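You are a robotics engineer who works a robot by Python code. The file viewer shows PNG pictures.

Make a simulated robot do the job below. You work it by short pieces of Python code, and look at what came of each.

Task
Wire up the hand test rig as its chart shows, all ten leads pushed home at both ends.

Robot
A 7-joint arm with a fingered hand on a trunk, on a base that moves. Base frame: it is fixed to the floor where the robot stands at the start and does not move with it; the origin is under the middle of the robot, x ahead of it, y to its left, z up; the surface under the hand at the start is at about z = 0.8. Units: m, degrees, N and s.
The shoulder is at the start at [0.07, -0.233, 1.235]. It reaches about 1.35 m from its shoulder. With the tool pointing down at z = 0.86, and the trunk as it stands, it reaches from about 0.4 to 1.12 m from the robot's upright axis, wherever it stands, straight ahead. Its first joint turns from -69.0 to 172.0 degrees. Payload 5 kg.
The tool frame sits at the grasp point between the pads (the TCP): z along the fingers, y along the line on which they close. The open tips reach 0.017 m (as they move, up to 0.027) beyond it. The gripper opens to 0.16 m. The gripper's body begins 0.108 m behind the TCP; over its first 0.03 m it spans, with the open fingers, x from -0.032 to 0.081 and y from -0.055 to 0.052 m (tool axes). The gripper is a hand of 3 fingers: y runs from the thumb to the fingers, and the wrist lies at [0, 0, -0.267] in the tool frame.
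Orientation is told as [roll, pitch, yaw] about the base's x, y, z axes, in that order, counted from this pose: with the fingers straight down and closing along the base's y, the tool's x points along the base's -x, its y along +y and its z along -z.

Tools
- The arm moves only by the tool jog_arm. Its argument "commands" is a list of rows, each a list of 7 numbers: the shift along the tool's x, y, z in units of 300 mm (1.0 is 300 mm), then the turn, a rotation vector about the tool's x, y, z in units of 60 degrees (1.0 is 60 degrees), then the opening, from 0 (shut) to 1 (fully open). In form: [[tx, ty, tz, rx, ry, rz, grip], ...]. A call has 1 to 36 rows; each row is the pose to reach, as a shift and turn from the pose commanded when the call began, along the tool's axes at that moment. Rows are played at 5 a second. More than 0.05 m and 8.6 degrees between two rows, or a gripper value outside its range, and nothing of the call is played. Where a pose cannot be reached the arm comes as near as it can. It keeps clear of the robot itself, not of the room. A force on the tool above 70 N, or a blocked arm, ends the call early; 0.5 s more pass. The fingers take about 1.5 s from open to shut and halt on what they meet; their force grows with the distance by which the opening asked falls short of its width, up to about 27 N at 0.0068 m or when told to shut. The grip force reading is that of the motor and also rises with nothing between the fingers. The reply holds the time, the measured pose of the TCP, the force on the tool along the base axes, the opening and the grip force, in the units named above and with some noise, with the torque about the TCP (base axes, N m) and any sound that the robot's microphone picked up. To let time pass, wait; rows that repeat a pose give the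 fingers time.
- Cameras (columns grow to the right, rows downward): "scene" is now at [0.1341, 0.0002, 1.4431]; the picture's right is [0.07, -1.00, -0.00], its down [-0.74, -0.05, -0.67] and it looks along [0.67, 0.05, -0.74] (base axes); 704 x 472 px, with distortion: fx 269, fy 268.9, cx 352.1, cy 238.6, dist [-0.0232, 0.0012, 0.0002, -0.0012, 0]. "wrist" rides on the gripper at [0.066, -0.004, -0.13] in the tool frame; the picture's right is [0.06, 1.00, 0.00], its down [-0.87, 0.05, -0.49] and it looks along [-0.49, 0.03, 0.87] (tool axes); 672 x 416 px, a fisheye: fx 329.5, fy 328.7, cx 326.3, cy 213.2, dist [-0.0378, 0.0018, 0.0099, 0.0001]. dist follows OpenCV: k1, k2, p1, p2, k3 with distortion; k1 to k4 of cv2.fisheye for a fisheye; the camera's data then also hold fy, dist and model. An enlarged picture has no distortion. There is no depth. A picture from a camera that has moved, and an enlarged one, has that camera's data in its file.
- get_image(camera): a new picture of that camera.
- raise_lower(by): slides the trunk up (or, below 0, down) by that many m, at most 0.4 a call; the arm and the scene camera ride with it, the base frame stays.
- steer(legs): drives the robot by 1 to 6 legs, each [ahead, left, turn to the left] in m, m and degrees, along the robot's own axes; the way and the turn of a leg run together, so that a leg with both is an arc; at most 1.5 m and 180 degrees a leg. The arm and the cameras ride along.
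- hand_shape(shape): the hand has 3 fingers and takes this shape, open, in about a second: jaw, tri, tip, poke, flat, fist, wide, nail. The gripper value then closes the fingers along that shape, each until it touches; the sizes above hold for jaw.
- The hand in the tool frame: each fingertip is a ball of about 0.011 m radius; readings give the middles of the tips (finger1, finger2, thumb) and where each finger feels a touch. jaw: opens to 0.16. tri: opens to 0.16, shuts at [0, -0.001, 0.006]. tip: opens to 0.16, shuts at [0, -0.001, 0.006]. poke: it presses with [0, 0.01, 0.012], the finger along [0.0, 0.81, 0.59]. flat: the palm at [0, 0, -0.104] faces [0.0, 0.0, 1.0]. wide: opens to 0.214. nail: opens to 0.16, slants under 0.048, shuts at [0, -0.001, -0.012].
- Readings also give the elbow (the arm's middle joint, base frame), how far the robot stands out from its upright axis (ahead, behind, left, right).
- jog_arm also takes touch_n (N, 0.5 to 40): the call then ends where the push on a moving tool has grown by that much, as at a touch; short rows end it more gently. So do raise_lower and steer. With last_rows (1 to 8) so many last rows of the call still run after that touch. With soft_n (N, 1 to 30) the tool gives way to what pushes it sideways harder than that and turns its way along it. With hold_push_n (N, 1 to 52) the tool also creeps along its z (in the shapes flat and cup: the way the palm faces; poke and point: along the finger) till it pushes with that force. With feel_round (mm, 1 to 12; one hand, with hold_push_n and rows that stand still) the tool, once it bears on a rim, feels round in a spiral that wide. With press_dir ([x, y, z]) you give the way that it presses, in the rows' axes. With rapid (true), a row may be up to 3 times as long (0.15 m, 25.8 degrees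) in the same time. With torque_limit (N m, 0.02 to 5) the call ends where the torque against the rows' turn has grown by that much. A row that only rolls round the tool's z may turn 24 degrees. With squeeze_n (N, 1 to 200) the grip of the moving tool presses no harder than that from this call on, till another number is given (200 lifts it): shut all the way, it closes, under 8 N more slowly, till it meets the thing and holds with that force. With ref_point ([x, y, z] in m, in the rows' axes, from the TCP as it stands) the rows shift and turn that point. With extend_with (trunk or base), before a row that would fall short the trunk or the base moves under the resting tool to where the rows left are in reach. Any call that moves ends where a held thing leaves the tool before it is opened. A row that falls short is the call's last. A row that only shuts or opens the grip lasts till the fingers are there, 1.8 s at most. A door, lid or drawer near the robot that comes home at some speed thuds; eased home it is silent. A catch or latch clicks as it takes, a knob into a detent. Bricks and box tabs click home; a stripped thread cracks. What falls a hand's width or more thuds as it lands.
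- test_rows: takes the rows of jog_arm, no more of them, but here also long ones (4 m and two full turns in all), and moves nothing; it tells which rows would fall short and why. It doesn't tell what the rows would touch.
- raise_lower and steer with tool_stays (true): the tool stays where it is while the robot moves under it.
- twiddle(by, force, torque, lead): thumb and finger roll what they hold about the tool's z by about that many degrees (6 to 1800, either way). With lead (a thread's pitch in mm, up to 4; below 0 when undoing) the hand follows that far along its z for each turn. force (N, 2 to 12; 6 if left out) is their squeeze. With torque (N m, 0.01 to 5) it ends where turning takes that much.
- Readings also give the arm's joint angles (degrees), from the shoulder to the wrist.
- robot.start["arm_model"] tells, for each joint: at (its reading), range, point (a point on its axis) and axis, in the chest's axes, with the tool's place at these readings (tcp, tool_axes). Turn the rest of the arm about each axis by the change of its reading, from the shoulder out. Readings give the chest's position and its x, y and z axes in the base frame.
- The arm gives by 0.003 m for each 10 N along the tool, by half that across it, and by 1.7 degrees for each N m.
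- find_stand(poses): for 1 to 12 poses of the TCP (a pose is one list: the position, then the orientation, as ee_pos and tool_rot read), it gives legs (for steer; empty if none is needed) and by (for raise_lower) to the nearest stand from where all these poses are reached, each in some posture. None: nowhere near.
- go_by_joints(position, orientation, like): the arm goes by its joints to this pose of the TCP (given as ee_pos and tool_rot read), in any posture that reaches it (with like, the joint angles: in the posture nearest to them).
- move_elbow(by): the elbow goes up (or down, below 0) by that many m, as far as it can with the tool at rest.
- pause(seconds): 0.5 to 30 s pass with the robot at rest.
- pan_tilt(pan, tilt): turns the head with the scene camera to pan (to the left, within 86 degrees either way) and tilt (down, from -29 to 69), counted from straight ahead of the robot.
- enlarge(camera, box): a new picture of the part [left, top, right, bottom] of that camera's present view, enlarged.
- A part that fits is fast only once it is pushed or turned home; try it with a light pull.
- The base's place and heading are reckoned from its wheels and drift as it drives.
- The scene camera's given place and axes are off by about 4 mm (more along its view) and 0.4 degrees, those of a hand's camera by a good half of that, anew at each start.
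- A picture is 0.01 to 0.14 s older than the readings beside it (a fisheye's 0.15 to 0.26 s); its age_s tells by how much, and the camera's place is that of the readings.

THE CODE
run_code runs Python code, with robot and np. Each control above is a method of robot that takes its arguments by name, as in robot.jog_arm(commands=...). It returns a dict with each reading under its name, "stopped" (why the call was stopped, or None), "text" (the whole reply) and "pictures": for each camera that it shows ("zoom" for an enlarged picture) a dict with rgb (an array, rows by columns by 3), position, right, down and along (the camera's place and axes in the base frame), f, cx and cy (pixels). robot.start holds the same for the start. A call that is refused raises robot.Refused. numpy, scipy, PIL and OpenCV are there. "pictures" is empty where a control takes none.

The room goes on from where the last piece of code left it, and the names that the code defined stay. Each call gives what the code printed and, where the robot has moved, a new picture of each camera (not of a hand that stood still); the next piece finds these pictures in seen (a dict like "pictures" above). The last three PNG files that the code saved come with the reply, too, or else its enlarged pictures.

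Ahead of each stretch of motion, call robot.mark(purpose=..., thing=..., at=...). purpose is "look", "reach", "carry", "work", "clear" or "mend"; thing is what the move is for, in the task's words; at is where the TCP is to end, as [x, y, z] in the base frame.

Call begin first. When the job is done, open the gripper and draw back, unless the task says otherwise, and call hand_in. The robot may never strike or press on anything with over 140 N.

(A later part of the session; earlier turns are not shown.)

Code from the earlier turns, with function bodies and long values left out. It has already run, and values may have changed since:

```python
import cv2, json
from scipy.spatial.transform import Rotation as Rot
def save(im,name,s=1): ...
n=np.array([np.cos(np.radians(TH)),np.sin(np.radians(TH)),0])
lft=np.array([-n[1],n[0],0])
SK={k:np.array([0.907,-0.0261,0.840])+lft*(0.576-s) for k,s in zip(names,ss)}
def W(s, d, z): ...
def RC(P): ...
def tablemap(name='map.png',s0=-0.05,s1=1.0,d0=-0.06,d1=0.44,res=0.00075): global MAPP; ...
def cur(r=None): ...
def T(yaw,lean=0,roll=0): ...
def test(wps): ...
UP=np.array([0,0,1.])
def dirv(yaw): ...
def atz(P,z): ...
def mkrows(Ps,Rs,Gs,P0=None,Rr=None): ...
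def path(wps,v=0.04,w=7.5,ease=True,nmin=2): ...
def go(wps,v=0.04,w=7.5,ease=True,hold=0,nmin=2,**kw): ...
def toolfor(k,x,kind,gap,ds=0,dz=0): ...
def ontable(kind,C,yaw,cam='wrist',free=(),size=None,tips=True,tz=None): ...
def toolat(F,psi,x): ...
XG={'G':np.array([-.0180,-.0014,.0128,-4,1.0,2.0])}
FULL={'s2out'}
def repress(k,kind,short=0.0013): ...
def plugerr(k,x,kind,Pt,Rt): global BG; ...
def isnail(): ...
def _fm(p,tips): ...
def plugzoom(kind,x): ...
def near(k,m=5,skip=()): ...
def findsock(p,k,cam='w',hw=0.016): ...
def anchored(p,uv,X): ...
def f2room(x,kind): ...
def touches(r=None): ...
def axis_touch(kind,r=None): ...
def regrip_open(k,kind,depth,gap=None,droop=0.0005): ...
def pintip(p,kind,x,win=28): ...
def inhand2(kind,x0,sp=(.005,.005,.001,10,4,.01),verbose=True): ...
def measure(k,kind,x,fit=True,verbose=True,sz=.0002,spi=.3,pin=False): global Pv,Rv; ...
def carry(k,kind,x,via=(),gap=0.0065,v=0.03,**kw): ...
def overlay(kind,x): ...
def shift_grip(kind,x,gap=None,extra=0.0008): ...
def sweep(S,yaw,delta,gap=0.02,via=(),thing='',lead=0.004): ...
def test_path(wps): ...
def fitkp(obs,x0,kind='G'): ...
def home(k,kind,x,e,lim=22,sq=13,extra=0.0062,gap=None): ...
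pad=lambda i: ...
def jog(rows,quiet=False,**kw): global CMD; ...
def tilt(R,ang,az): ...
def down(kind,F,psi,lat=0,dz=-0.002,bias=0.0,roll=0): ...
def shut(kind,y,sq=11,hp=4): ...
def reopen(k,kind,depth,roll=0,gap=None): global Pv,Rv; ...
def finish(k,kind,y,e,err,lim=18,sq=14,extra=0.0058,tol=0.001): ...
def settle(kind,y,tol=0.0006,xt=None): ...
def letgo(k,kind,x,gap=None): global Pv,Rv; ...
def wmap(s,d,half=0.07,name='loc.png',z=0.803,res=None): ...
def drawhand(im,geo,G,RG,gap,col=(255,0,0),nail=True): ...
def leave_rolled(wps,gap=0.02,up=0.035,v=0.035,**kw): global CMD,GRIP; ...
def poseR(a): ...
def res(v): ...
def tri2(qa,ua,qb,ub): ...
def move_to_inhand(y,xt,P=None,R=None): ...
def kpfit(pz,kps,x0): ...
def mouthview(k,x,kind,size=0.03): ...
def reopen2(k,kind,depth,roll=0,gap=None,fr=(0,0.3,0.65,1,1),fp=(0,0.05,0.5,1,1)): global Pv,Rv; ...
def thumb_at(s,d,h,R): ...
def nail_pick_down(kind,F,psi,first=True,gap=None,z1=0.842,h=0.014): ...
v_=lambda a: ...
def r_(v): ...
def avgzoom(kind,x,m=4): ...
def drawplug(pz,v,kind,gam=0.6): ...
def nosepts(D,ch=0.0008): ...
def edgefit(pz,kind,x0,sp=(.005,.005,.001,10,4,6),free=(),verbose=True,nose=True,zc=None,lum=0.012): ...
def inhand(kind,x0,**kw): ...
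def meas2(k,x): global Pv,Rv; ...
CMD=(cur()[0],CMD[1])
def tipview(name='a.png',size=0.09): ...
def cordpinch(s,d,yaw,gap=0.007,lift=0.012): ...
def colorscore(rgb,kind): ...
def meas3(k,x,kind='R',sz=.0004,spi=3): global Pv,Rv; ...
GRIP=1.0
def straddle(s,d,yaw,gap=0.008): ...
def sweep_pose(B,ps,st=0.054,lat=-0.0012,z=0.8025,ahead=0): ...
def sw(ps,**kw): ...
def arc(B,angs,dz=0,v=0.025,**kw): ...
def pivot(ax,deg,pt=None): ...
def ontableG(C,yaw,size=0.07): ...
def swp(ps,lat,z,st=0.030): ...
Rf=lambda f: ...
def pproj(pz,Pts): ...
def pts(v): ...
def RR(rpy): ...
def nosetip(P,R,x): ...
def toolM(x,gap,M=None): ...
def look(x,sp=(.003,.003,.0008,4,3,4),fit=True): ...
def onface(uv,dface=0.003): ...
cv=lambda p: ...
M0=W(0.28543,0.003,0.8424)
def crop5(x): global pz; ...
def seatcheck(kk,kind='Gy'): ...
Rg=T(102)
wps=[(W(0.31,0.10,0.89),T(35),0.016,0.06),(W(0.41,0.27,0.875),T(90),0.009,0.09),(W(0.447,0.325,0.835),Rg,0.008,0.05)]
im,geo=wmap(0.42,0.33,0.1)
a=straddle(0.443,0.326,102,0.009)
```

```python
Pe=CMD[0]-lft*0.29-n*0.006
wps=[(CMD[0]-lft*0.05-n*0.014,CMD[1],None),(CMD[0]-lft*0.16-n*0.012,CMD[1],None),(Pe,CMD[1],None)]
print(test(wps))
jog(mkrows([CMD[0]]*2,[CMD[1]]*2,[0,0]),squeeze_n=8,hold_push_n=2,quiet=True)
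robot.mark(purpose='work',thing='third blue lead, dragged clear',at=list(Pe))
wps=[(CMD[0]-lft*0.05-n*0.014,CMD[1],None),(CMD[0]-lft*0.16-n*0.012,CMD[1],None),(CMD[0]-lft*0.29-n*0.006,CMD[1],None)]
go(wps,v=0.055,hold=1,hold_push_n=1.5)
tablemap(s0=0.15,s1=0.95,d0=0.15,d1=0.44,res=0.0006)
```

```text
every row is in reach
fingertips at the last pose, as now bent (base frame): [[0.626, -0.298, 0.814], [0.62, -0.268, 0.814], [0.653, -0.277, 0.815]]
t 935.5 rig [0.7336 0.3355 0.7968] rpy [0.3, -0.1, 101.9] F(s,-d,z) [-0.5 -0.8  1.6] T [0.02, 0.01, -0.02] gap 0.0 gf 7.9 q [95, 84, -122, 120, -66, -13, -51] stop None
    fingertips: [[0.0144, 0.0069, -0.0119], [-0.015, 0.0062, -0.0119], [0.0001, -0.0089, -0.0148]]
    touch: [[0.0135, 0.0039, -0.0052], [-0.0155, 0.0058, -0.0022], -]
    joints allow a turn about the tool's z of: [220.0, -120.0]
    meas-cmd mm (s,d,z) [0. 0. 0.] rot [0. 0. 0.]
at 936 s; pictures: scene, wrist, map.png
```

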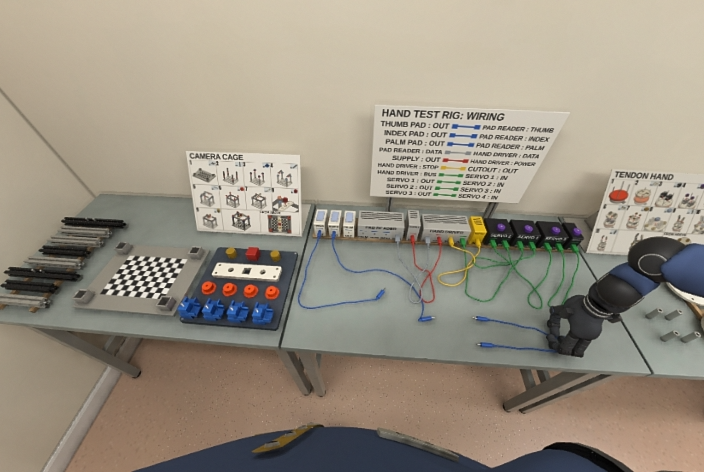

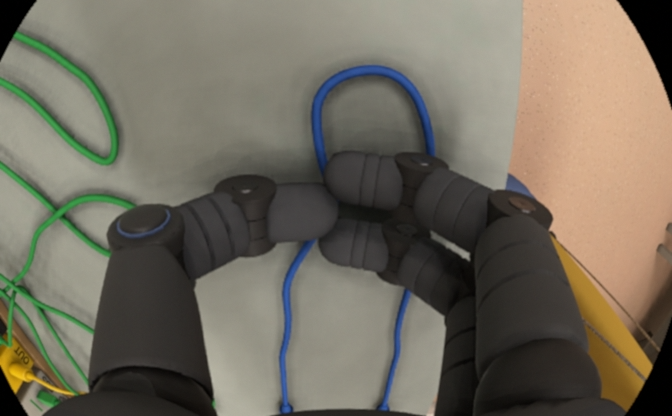

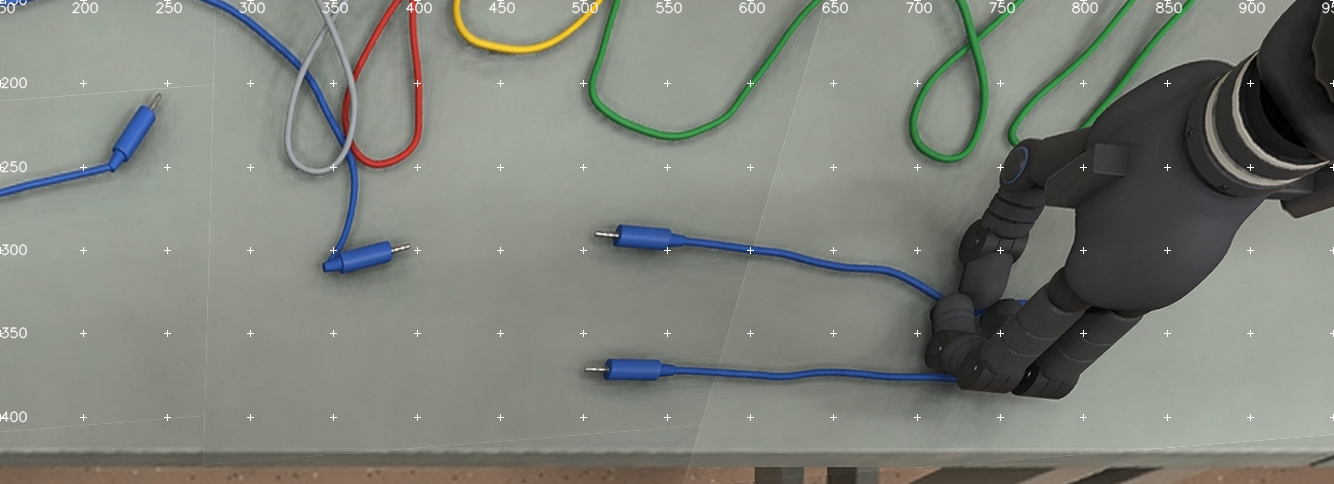

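```python
B=W(0.346,0.309,0.807)
def sweep_pose(B,phi,psi,g,z,al=0.033,lat=0.0138):
    f2=B+dirv(phi)*al+dirv(phi+90)*lat;R=T(psi)
    return atz(f2-R@np.array([-0.015,g/2+0.0115,0]),z),R
P0,R0_=sweep_pose(B,302,248,0.04,0.83,lat=0.021)
print(RC(P0))
robot.mark(purpose='clear',thing='cord of the third blue lead',at=list(CMD[0]+UP*0.03))
jog(mkrows([CMD[0]+UP*0.001]*2+[CMD[0]+UP*0.007,CMD[0]+UP*0.02],[CMD[1]]*4,[0.011/.16]*4),quiet=True)
robot.mark(purpose='reach',thing='free plug of the index lead',at=list(P0))
wps=[(W(0.69,0.33,0.85),T(115),0.02,0.07),(W(0.52,0.31,0.86),T(185),0.035,0.1),(P0+UP*0.008,T(243),0.04,0.08),(P0,R0_,0.04,0.03)]
print(test(wps))
go(wps,v=0.09,w=8,hold=2)
im,geo=wmap(0.36,0.31,0.08);save(drawhand(im,geo,P0,R0_,0.04),'a.png')
```

```text
[0.341  0.2952 0.83  ]
every row is in reach
fingertips at the last pose, as now bent (base frame): [[0.58, 0.113, 0.84], [0.568, 0.085, 0.84], [0.542, 0.112, 0.841]]
t 942.1 rig [0.3419 0.2927 0.8276] rpy [0.3, -0.1, -112.1] F(s,-d,z) [ 0.1 -0.   0.1] T [-0.02, 0.01, -0.01] gap 0.0387 gf 0.1 q [87, 40, -112, 130, -73, -17, -143] stop None
    mean force: [0.3, -0.19, -0.17]
    fingertips: [[0.016, 0.0302, -0.011], [-0.0147, 0.0306, -0.0129], [-0.0002, -0.0319, -0.013]]
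    joints allow a turn about the tool's z of: [310.0, -30.0]
    meas-cmd mm (s,d,z) [ 0.9 -2.4 -2.4] rot [-0.21 -0.24 -0.1 ]
at 942 s; pictures: scene, wrist, a.png
```

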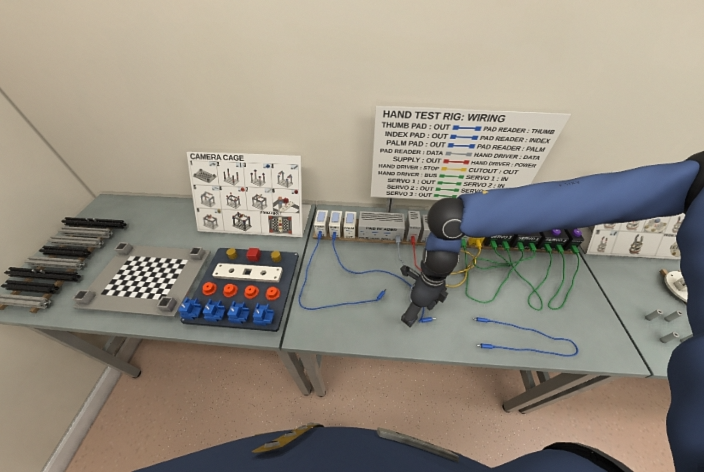

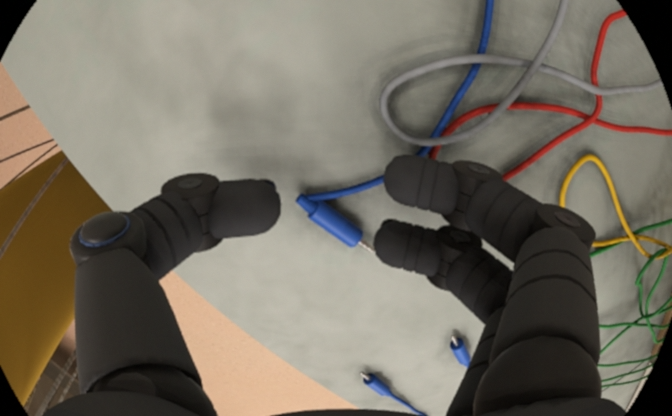

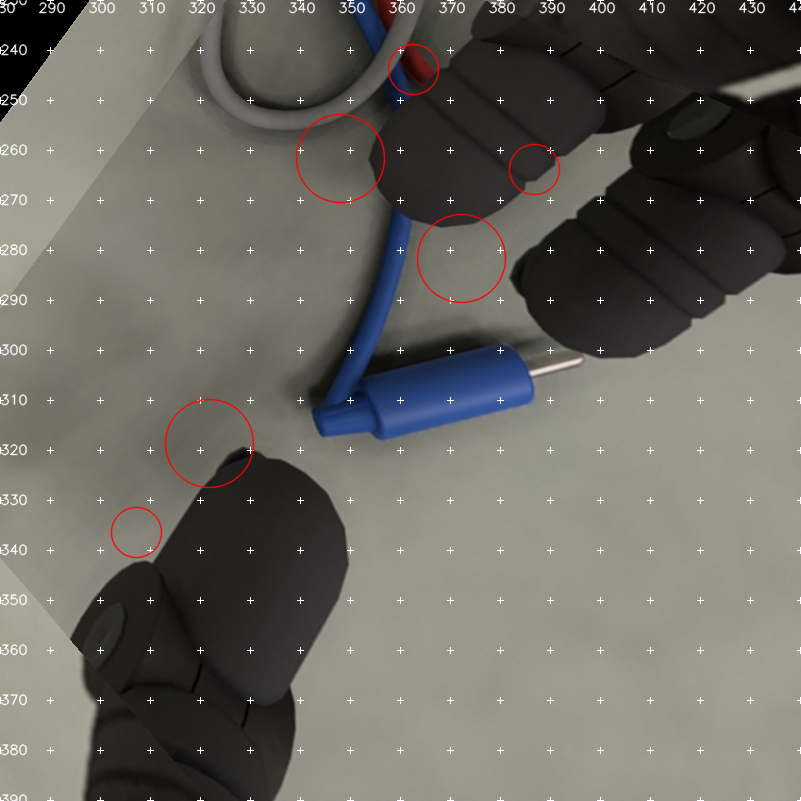

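```python
B=W(0.343,0.311,0.807)
off=CMD[0]-cur()[0];off[2]=0.001;print(off)
Ps,Rs=sweep_pose(B,300,246,0.04,0.8048,lat=0.0175)
go([(Ps+off+UP*0.008,Rs,None,0.03),(Ps+off,Rs,None,0.012)],ease=False,touch_n=3)
robot.mark(purpose='work',thing='free plug of the index lead, swung in line with its cord',at=list(sweep_pose(B,178,186,0.034,0.8048)[0]))
wps=[]
for f in np.linspace(0.12,1,7):
    phi=300-122*f;psi=246-60*f;g=0.04-0.006*f
    P_,R_=sweep_pose(B,phi,psi,g,0.8048);wps.append((P_+off,R_,g))
go(wps,v=0.022,ease=False,nmin=1,hold=2,touch_n=4)
im,geo=wmap(0.34,0.32,0.08);save(im,'a.png')
```

```text
[-0.0026  0.0001  0.001 ]
t 943.6 rig [0.3381 0.3014 0.8035] rpy [0.2, 0.0, -114.1] F(s,-d,z) [-0.2 -0.2 -0.5] T [-0.01, -0.03, 0.0] gap 0.0387 gf 0.0 q [89, 39, -117, 130, -69, -18, -140] stop None
    fingertips: [[0.016, 0.0302, -0.011], [-0.0147, 0.0306, -0.0129], [-0.0002, -0.0319, -0.013]]
    joints allow a turn about the tool's z of: [310.0, -30.0]
    meas-cmd mm (s,d,z) [-0.3 -1.5 -2.3] rot [-0.08 -0.18 -0.1 ]
t 946.0 rig [0.3197 0.3275 0.8036] rpy [0.5, -0.1, -174.1] F(s,-d,z) [ 0.5 -0.4 -0.3] T [0.02, 0.0, 0.03] gap 0.0334 gf 0.0 q [87, 37, -115, 132, -72, -19, -75] stop None
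    mean force: [-0.01, 0.01, 0.23]
    fingertips: [[0.0149, 0.0281, -0.0122], [-0.0146, 0.0281, -0.0125], [0.0, -0.029, -0.0129]]
    joints allow a turn about the tool's z of: [250.0, -90.0]
    meas-cmd mm (s,d,z) [ 0.5 -1.3 -2.2] rot [-0.51  0.05 -0.1 ]
at 946 s; pictures: scene, wrist, a.png
```

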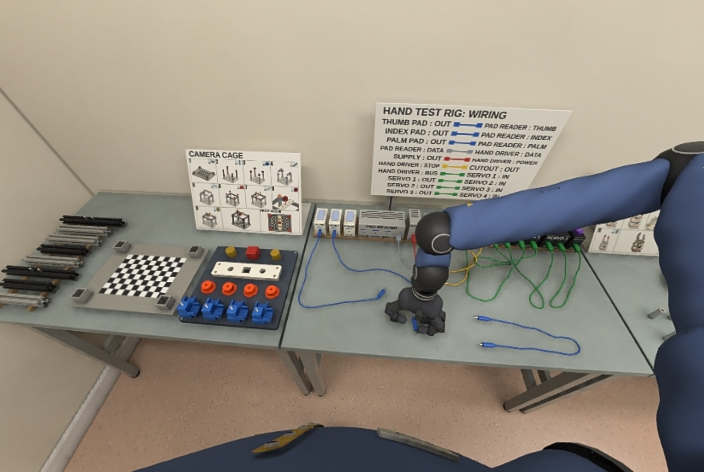

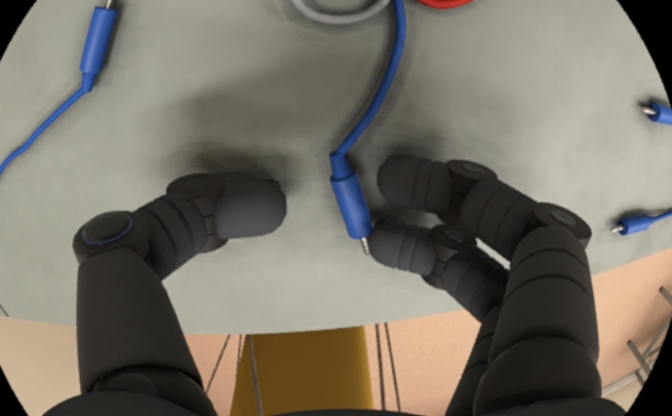

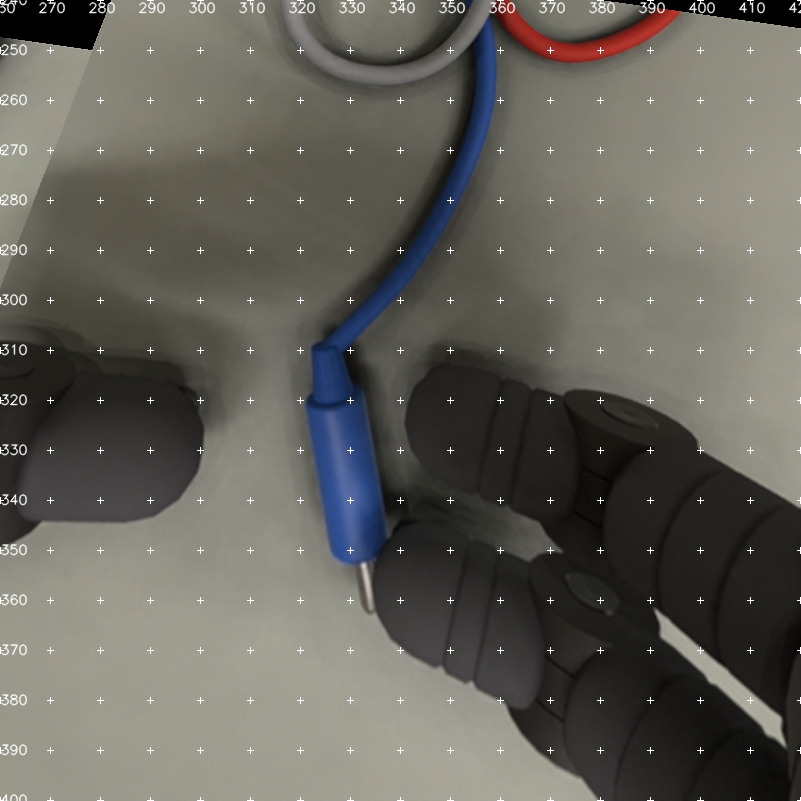

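```python
go([(CMD[0]+lft*0.007-n*0.0015,CMD[1],None,0.02),(CMD[0]+lft*0.014-n*0.001,CMD[1],None,0.02),(CMD[0]+lft*0.006+UP*0.002,T(190),0.028,0.02)],ease=False,nmin=1,hold=2)
F,psi,im=ontable('B',W(0.32,0.333,0.807),190)
im2,geo=wmap(0.33,0.32,0.07)
G,RG=toolat(F,psi,XG['B'])
save(np.hstack([cv2.resize(im,(800,800)) if im.shape[0]!=800 else im,drawhand(im2,geo,G,RG,0.02)[:800,:800]]),'a.png')
```

```text
t 947.3 rig [0.313  0.3291 0.8063] rpy [0.4, -0.2, -170.4] F(s,-d,z) [-0.1  0.6  0. ] T [0.04, -0.01, -0.03] gap 0.0282 gf 0.1 q [87, 36, -114, 132, -72, -19, -78] stop None
    mean force: [0.02, 0.05, 0.06]
    fingertips: [[0.0149, 0.0257, -0.0113], [-0.0146, 0.0255, -0.0122], [0.0006, -0.026, -0.0131]]
    joints allow a turn about the tool's z of: [250.0, -90.0]
    meas-cmd mm (s,d,z) [-0.3  0.2 -1.5] rot [-0.43  0.13 -0.4 ]
B wrist F rig [0.32   0.3431 0.8068] yaw 197.9 []
at 947 s; pictures: scene, wrist, a.png
```

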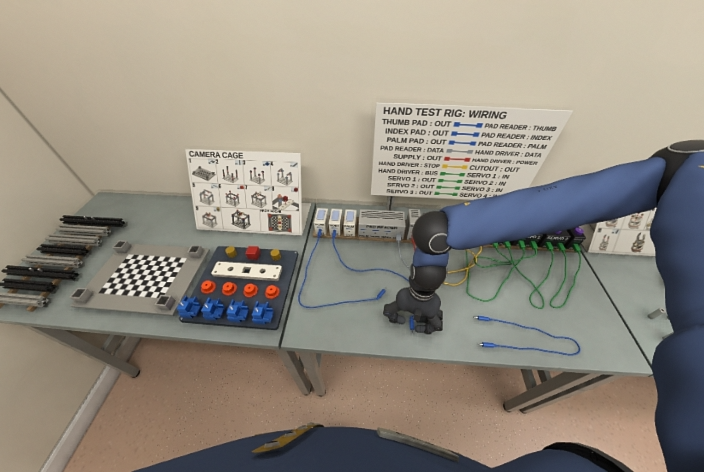

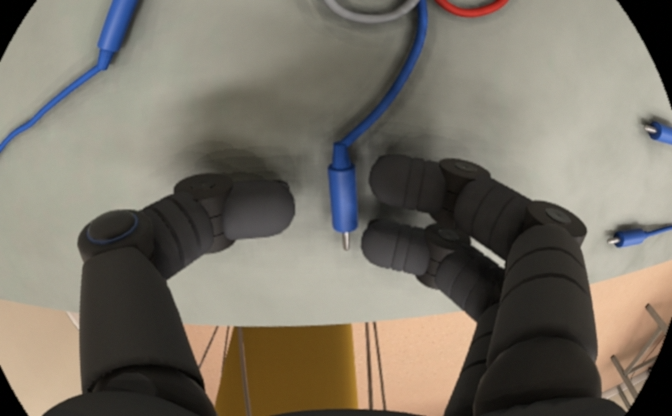

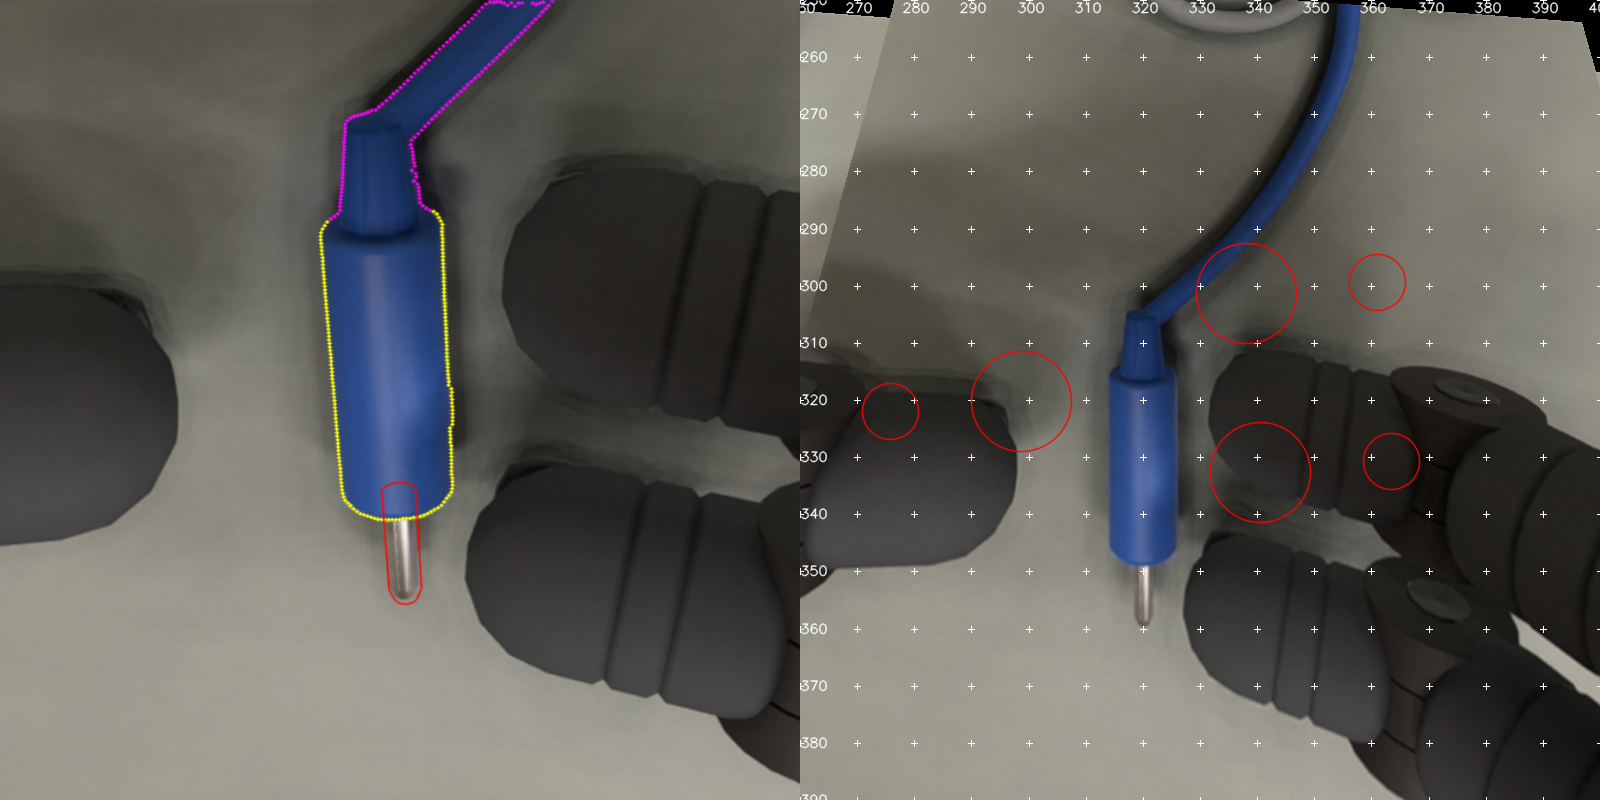

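```python
robot.mark(purpose='reach',thing='free plug of the index lead',at=list(G))
kind='B';k='rindex'
y,im=down('B',F,psi)
save(np.hstack([im,tipview(None,0.07)]),'a.png');print(y)
```

```text
t 949.3 rig [0.3196 0.3196 0.7988] rpy [0.2, -0.1, -158.0] F(s,-d,z) [-0.   0.2  0.7] T [-0.01, -0.03, 0.02] gap 0.028 gf 0.1 q [86, 37, -115, 131, -71, -20, -93] stop stopped in row 6: the force on the tool changed by as much as was asked; the commanded pose now lies on the row's line, as far along as the tool got
    fingertips: [[0.0155, 0.0238, -0.0118], [-0.0146, 0.0255, -0.0122], [0.0006, -0.026, -0.0131]]
    touch: [[0.015, 0.0171, -0.0014], [-0.0163, 0.018, -0.001], -]
    joints allow a turn about the tool's z of: [260.0, -80.0]
    stopped in row 6: the force on the tool changed by as much as was asked; the commanded pose now lies on the row's line, as far along as the tool got
    meas-cmd mm (s,d,z) [1.1 0.1 0.2] rot [-0.45  0.06 -0.25]
fit F mm [-25.23  -2.69  -6.89] ypr [-4.4 -0.1 -0. ] sd [0.19 0.03 0.24 0.1  0.36 0.01] n 273 med px 0.35 {}
kinematic z -8.1
[-0.0252 -0.0027 -0.0069 -4.3955 -0.0608 -0.    ]
at 949 s; pictures: scene, wrist, a.png
```

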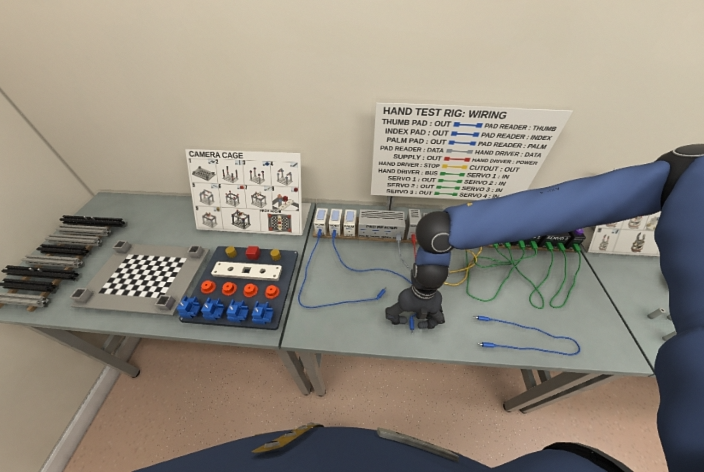

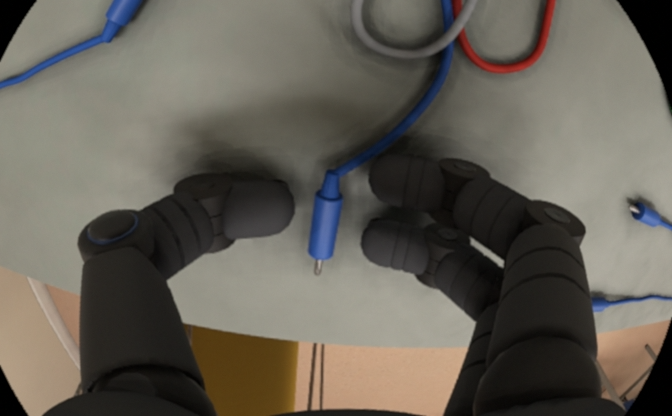

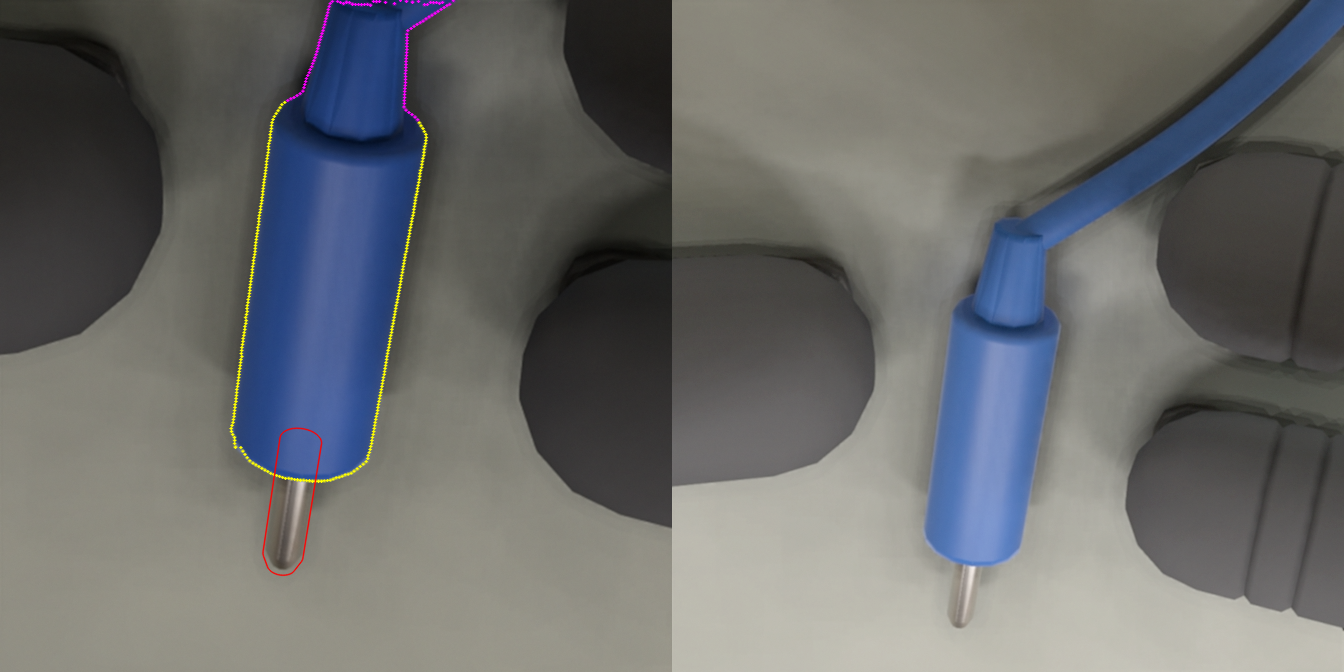

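```python
y=settle('B',y,xt=-0.0238)
y,im=shut('B',y,sq=8,hp=3.5)
print(y)
if -0.0268<y[0]<-0.0215:
    robot.mark(purpose='carry',thing='index lead plug to PAD READER INDEX',at=list(W(0.246,0.045,0.835)))
    go([(CMD[0]+UP*0.010,CMD[1],None)],v=0.015,hold=1)
    y,im=inhand2('B',y,sp=(.004,.004,.002,8,5,.01))
save(np.hstack([im,tipview(None,0.07)]),'a.png');print(y)
```

```text
settle [-1.5  0.   0. ]
t 951.5 rig [0.3191 0.3212 0.7994] rpy [0.2, 0.0, -158.1] F(s,-d,z) [ 0.8 -0.4  2.1] T [0.05, -0.03, 0.03] gap 0.0047 gf 8.5 q [86, 37, -114, 131, -71, -20, -92] stop None
    mean force: [0.1, -0.62, 3.62]
    fingertips: [[0.0156, 0.0062, -0.0113], [-0.0154, 0.0135, -0.012], [-0.0001, -0.0194, -0.0125]]
    touch: [[0.0123, 0.0033, -0.0052], [-0.0157, 0.0037, -0.0091], [0.0015, -0.0114, -0.0069]]
    joints allow a turn about the tool's z of: [260.0, -80.0]
    meas-cmd mm (s,d,z) [0. 0. 0.] rot [0. 0. 0.]
fit F mm [-20.91  -1.6   -7.06] ypr [ 4.6 -0.1 -0. ] sd [0.35 0.05 0.45 0.29 0.95 0.01] n 112 med px 0.34 {}
[-0.0209 -0.0016 -0.0071  4.6052 -0.0934 -0.    ]
[-0.0209 -0.0016 -0.0071  4.6052 -0.0934 -0.    ]
at 952 s; pictures: scene, wrist, a.png
```

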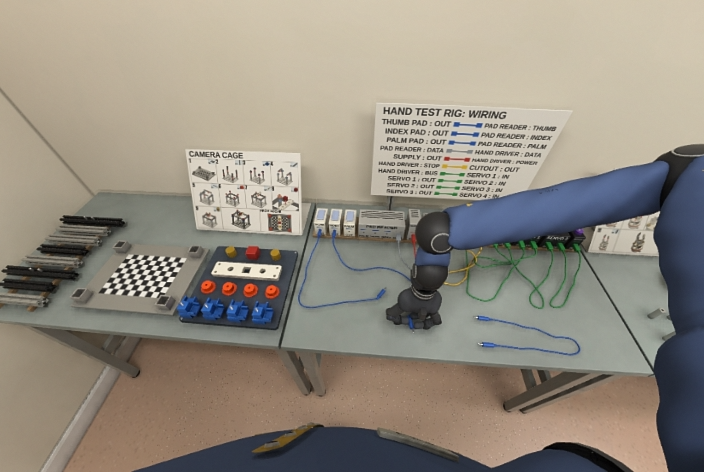

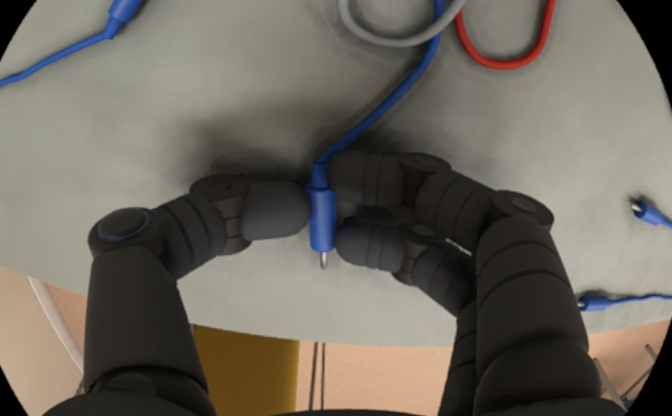

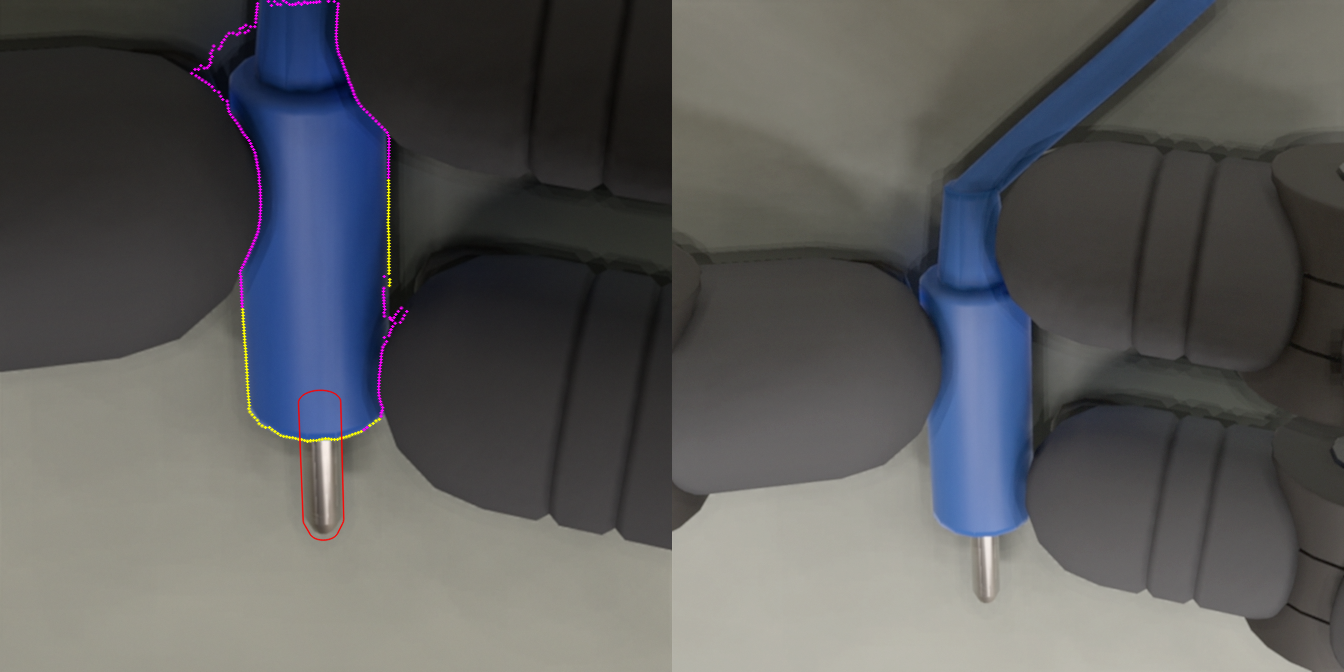

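```python
robot.mark(purpose='mend',thing='index lead plug, pinch farther back',at=list(CMD[0]))
R=CMD[1];P1=CMD[0]+R@np.array([0.003,-0.0012,-0.0005])
jog(mkrows([CMD[0]+UP*0.0005,P1,P1],[R]*3,[0.0125/.16]*3),quiet=True)
y,im=inhand('B',np.array([-.0245,-.001,-.0068,2,0,0]),sp=[.005,.005,.001,10,.4,.01])
save(np.hstack([im,tipview(None,0.07)]),'a.png');print(y,RC(cur()[0]),RC(CMD[0]))
```

```text
fit F mm [-20.8    0.39  -8.36] ypr [ 1.7  0.1 -0. ] sd [0.26 0.04 0.35 0.14 0.38 0.01] n 202 med px 0.49 {}
[-0.0208  0.0004 -0.0084  1.6748  0.1419 -0.    ] [0.3168 0.3185 0.7991] [0.3177 0.3183 0.7999]
at 953 s; pictures: scene, wrist, a.png
```

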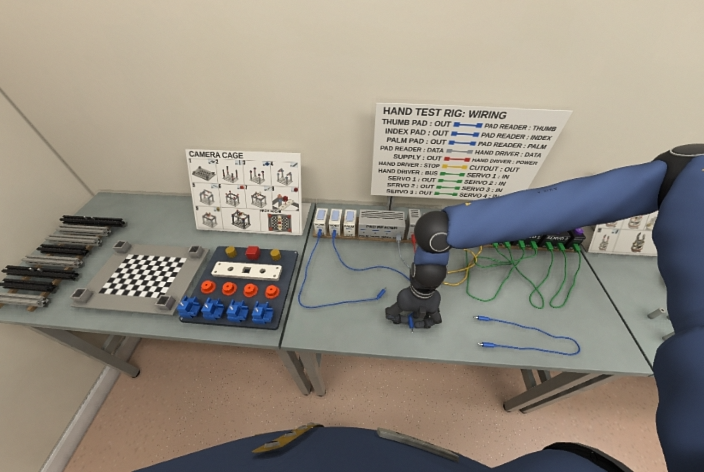

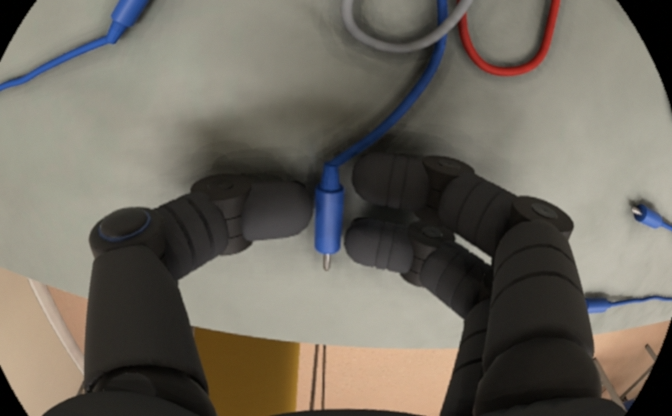

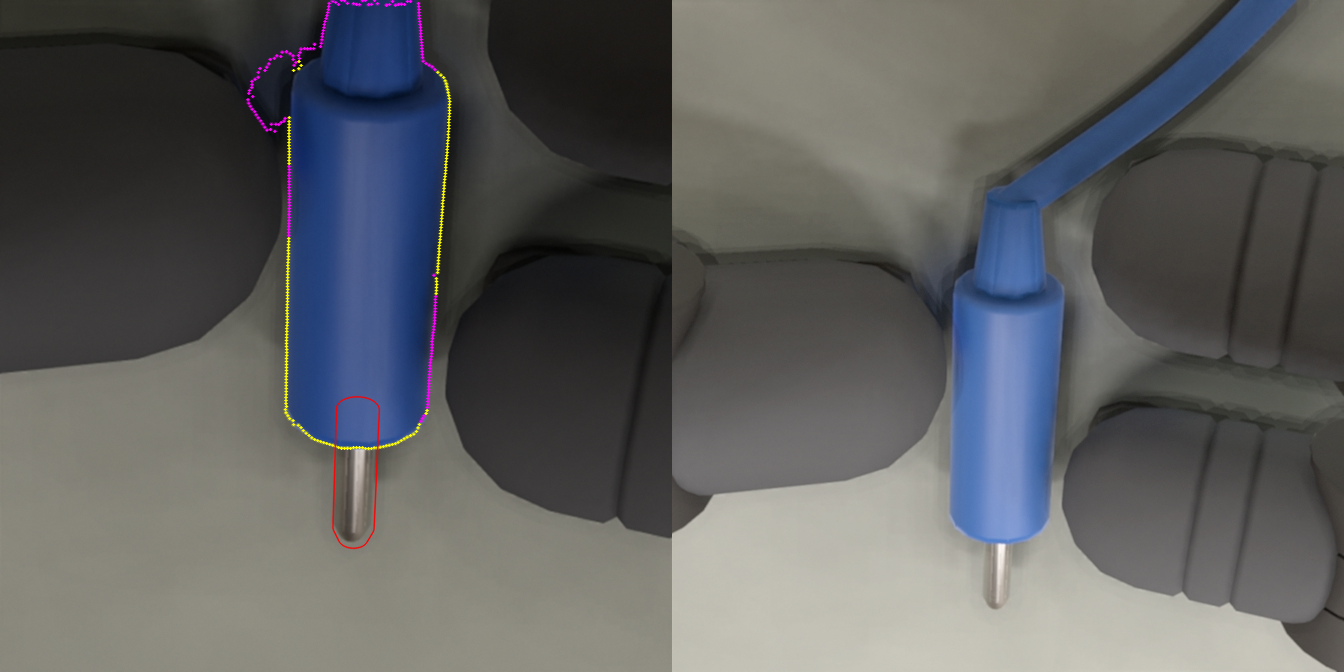

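```python
R=CMD[1];Bc=CMD[0]+R@np.array([0.016,0,0]);wps=[]
for a_,bk in [(-10,0),(-20,0.0005),(-30,0.002),(-30,0.003)]:
    Q=Rot.from_euler('z',a_,degrees=True).as_matrix();wps.append((Bc+Q@(CMD[0]-Bc)+Q@R@np.array([bk,0,0])+UP*0.0006,Q@R,None))
go(wps,v=0.015,w=5,ease=False,nmin=1,hold=2)
y,im=inhand('B',np.array([-.0245,.001,-.0066,5,0,0]),sp=[.005,.005,.0005,10,.4,.01])
save(np.hstack([im,tipview(None,0.07)]),'a.png');print(y,RC(cur()[0]),RC(CMD[0]))
```

```text
t 954.7 rig [0.3107 0.3135 0.7987] rpy [0.3, -0.1, 172.2] F(s,-d,z) [0.8 0.1 1.1] T [-0.01, 0.05, 0.01] gap 0.013 gf 0.0 q [85, 36, -113, 129, -72, -20, -63] stop None
    mean force: [-0.88, 0.55, 1.42]
    fingertips: [[0.0146, 0.017, -0.0121], [-0.0146, 0.0169, -0.0121], [-0.0006, -0.0174, -0.013]]
    touch: [-, [-0.0154, 0.0171, -0.001], [0.0001, -0.0175, -0.0022]]
    joints allow a turn about the tool's z of: [230.0, -110.0]
    meas-cmd mm (s,d,z) [-0.1 -0.5 -1.8] rot [-0.09  0.11  0.3 ]
fit F mm [-22.9    1.95  -7.09] ypr [7.1 0.  0. ] sd [0.29 0.04 0.37 0.16 0.39 0.01] n 165 med px 0.38 {}
[-0.0229  0.0019 -0.0071  7.075   0.0254  0.    ] [0.3107 0.3135 0.7987] [0.3108 0.3141 0.8005]
at 955 s; pictures: scene, wrist, a.png
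```

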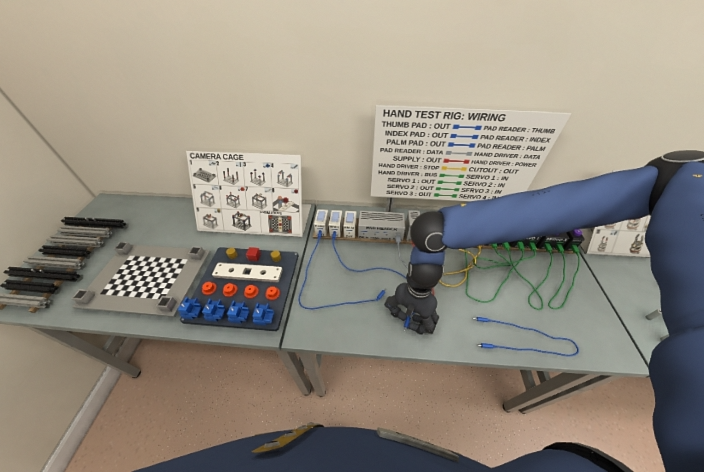

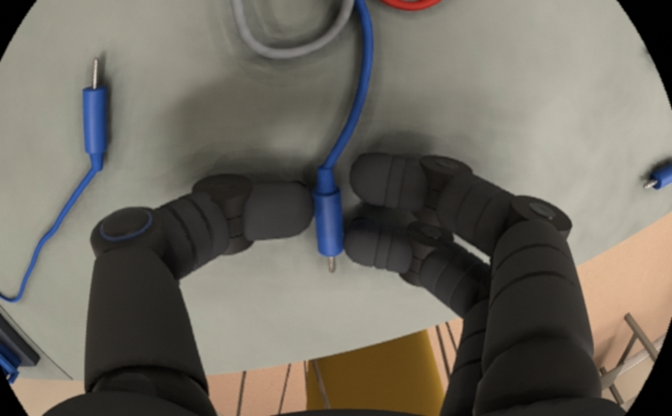

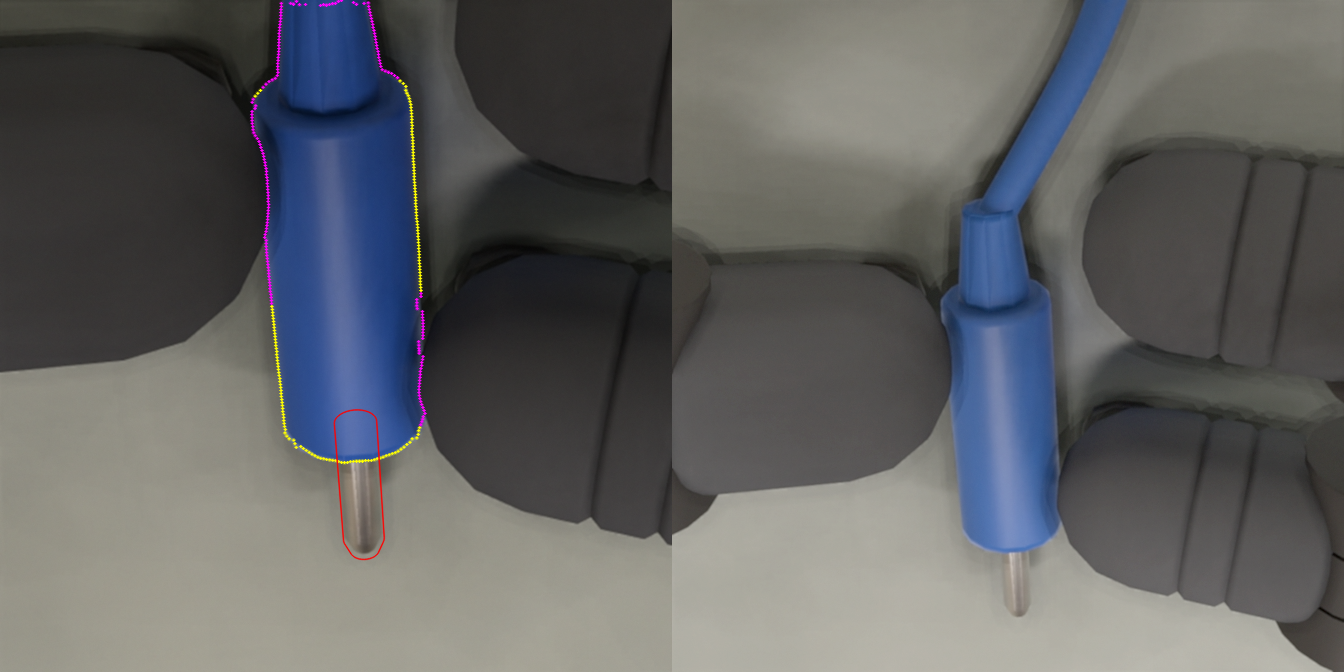

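```python
R=CMD[1];P1=CMD[0]+R@np.array([0.0021,0.0008,0])
jog(mkrows([P1]*2,[R]*2,[GRIP]*2),quiet=True)
y=np.array([-.0245,-.001,-.0071,-3,0,0])
y,im=shut('B',y,sq=8,hp=3.5)
print(y)
if -0.0268<y[0]<-0.0225:
    robot.mark(purpose='carry',thing='index lead plug to PAD READER INDEX',at=list(W(0.246,0.045,0.835)))
    go([(CMD[0]+UP*0.010,CMD[1],None)],v=0.015,hold=1)
    y,im=inhand2('B',y,sp=(.004,.004,.002,8,5,.01))
save(np.hstack([im,tipview(None,0.07)]),'a.png');print(y)
```

```text
t 956.4 rig [0.3121 0.312  0.7989] rpy [0.4, -0.1, 172.1] F(s,-d,z) [-0.2 -0.6  2.7] T [0.03, -0.01, 0.0] gap 0.0052 gf 7.9 q [85, 36, -113, 129, -72, -20, -64] stop None
    mean force: [-0.31, -0.19, 2.44]
    fingertips: [[0.0154, 0.0128, -0.0116], [-0.0146, 0.0121, -0.0118], [0.0, -0.0153, -0.014]]
    touch: [[0.0151, 0.0057, -0.0071], [-0.0155, 0.0055, -0.0094], [-0.0016, -0.0055, -0.0105]]
    joints allow a turn about the tool's z of: [230.0, -110.0]
    meas-cmd mm (s,d,z) [0. 0. 0.] rot [0. 0. 0.]
fit F mm [-25.32  -2.24  -7.  ] ypr [-5.5  0.2  0. ] sd [0.36 0.05 0.45 0.24 0.95 0.01] n 102 med px 0.31 {}
[-0.0253 -0.0022 -0.007  -5.4612  0.1699  0.    ]
t 957.4 rig [0.3141 0.3131 0.8085] rpy [0.4, -0.1, 172.1] F(s,-d,z) [-0.2  0.6 -0.8] T [-0.02, 0.01, 0.05] gap 0.0051 gf 8.2 q [88, 36, -116, 130, -70, -18, -63] stop None
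    fingertips: [[0.0154, 0.0128, -0.0116], [-0.0146, 0.0121, -0.0118], [0.0, -0.0153, -0.014]]
    touch: [[0.0137, 0.004, -0.0087], [-0.0131, 0.0042, -0.0102], [-0.0013, -0.0058, -0.0095]]
    joints allow a turn about the tool's z of: [230.0, -110.0]
    meas-cmd mm (s,d,z) [ 2.   1.1 -0.4] rot [ 0.  0. -0.]
pin [297. 541.] pred [297. 546.] q 2.65
fit F mm [-25.98  -2.41  -6.07] ypr [-5.6  1.1  0. ] sd [0.55 0.03 0.69 0.17 0.45 0.01] n 108 med px 0.20 {}
[-0.026  -0.0024 -0.0061 -5.6199  1.1439  0.    ]
at 957 s; pictures: scene, wrist, a.png
```

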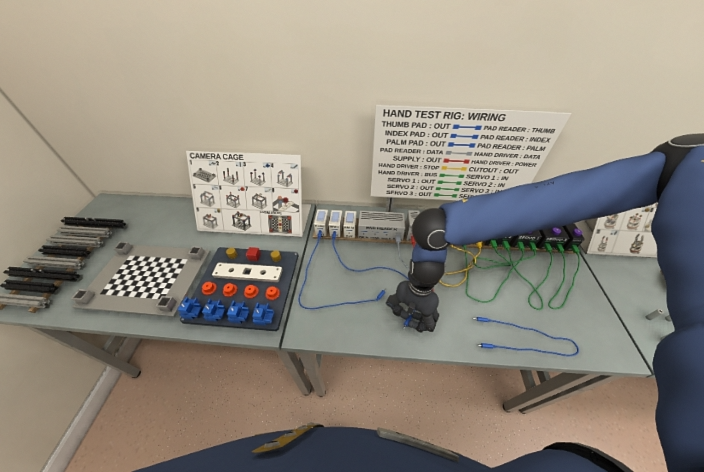

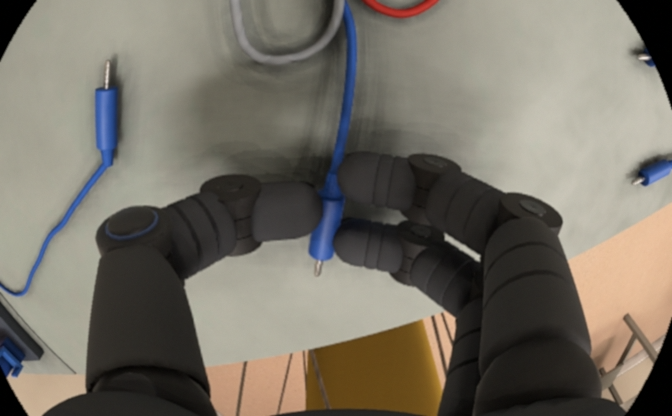

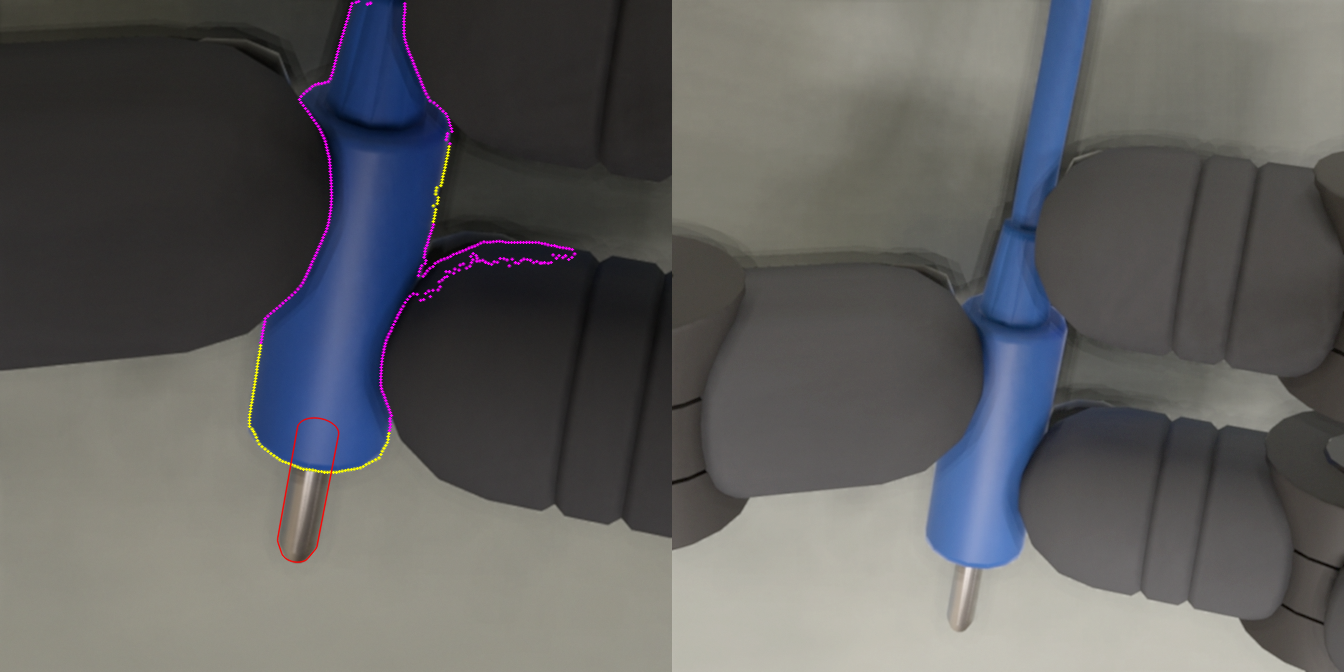

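```python
x=y.copy();x[5]=17;k='rindex'
OFF=M0-SK['rdata'];OFF=W(0.2853,0.003,0.8411)-SK['rdata']
Pt,Rt=toolfor(k,x,'B',0.007);Pt=Pt+OFF+UP*0.001
print(RC(Pt),Rot.from_matrix(Rt@T(0).T).as_euler('xyz',degrees=True))
wps=[(W(0.295,0.312,0.838),T(155),None,0.06),(W(0.215,0.275,0.872),T(100),None,0.1),(W(0.185,0.20,0.884),T(52,0,-6),None,0.1),(W(0.222,0.11,0.868),T(25,0,-15),None,0.1),(Pt-n*0.016+UP*0.004,Rt,None,0.06),(Pt,Rt,None,0.025)]
rows=path(wps,0.1,8.2,True,2);print(len(rows));print(test(wps))
```

```text
[0.2454 0.05   0.8358] [-17.0286   0.5519  23.0105]
24
every row is in reach
fingertips at the last pose, as now bent (base frame): [[0.743, 0.276, 0.844], [0.771, 0.288, 0.844], [0.767, 0.259, 0.853]]
at 957 s; pictures: scene, wrist
```

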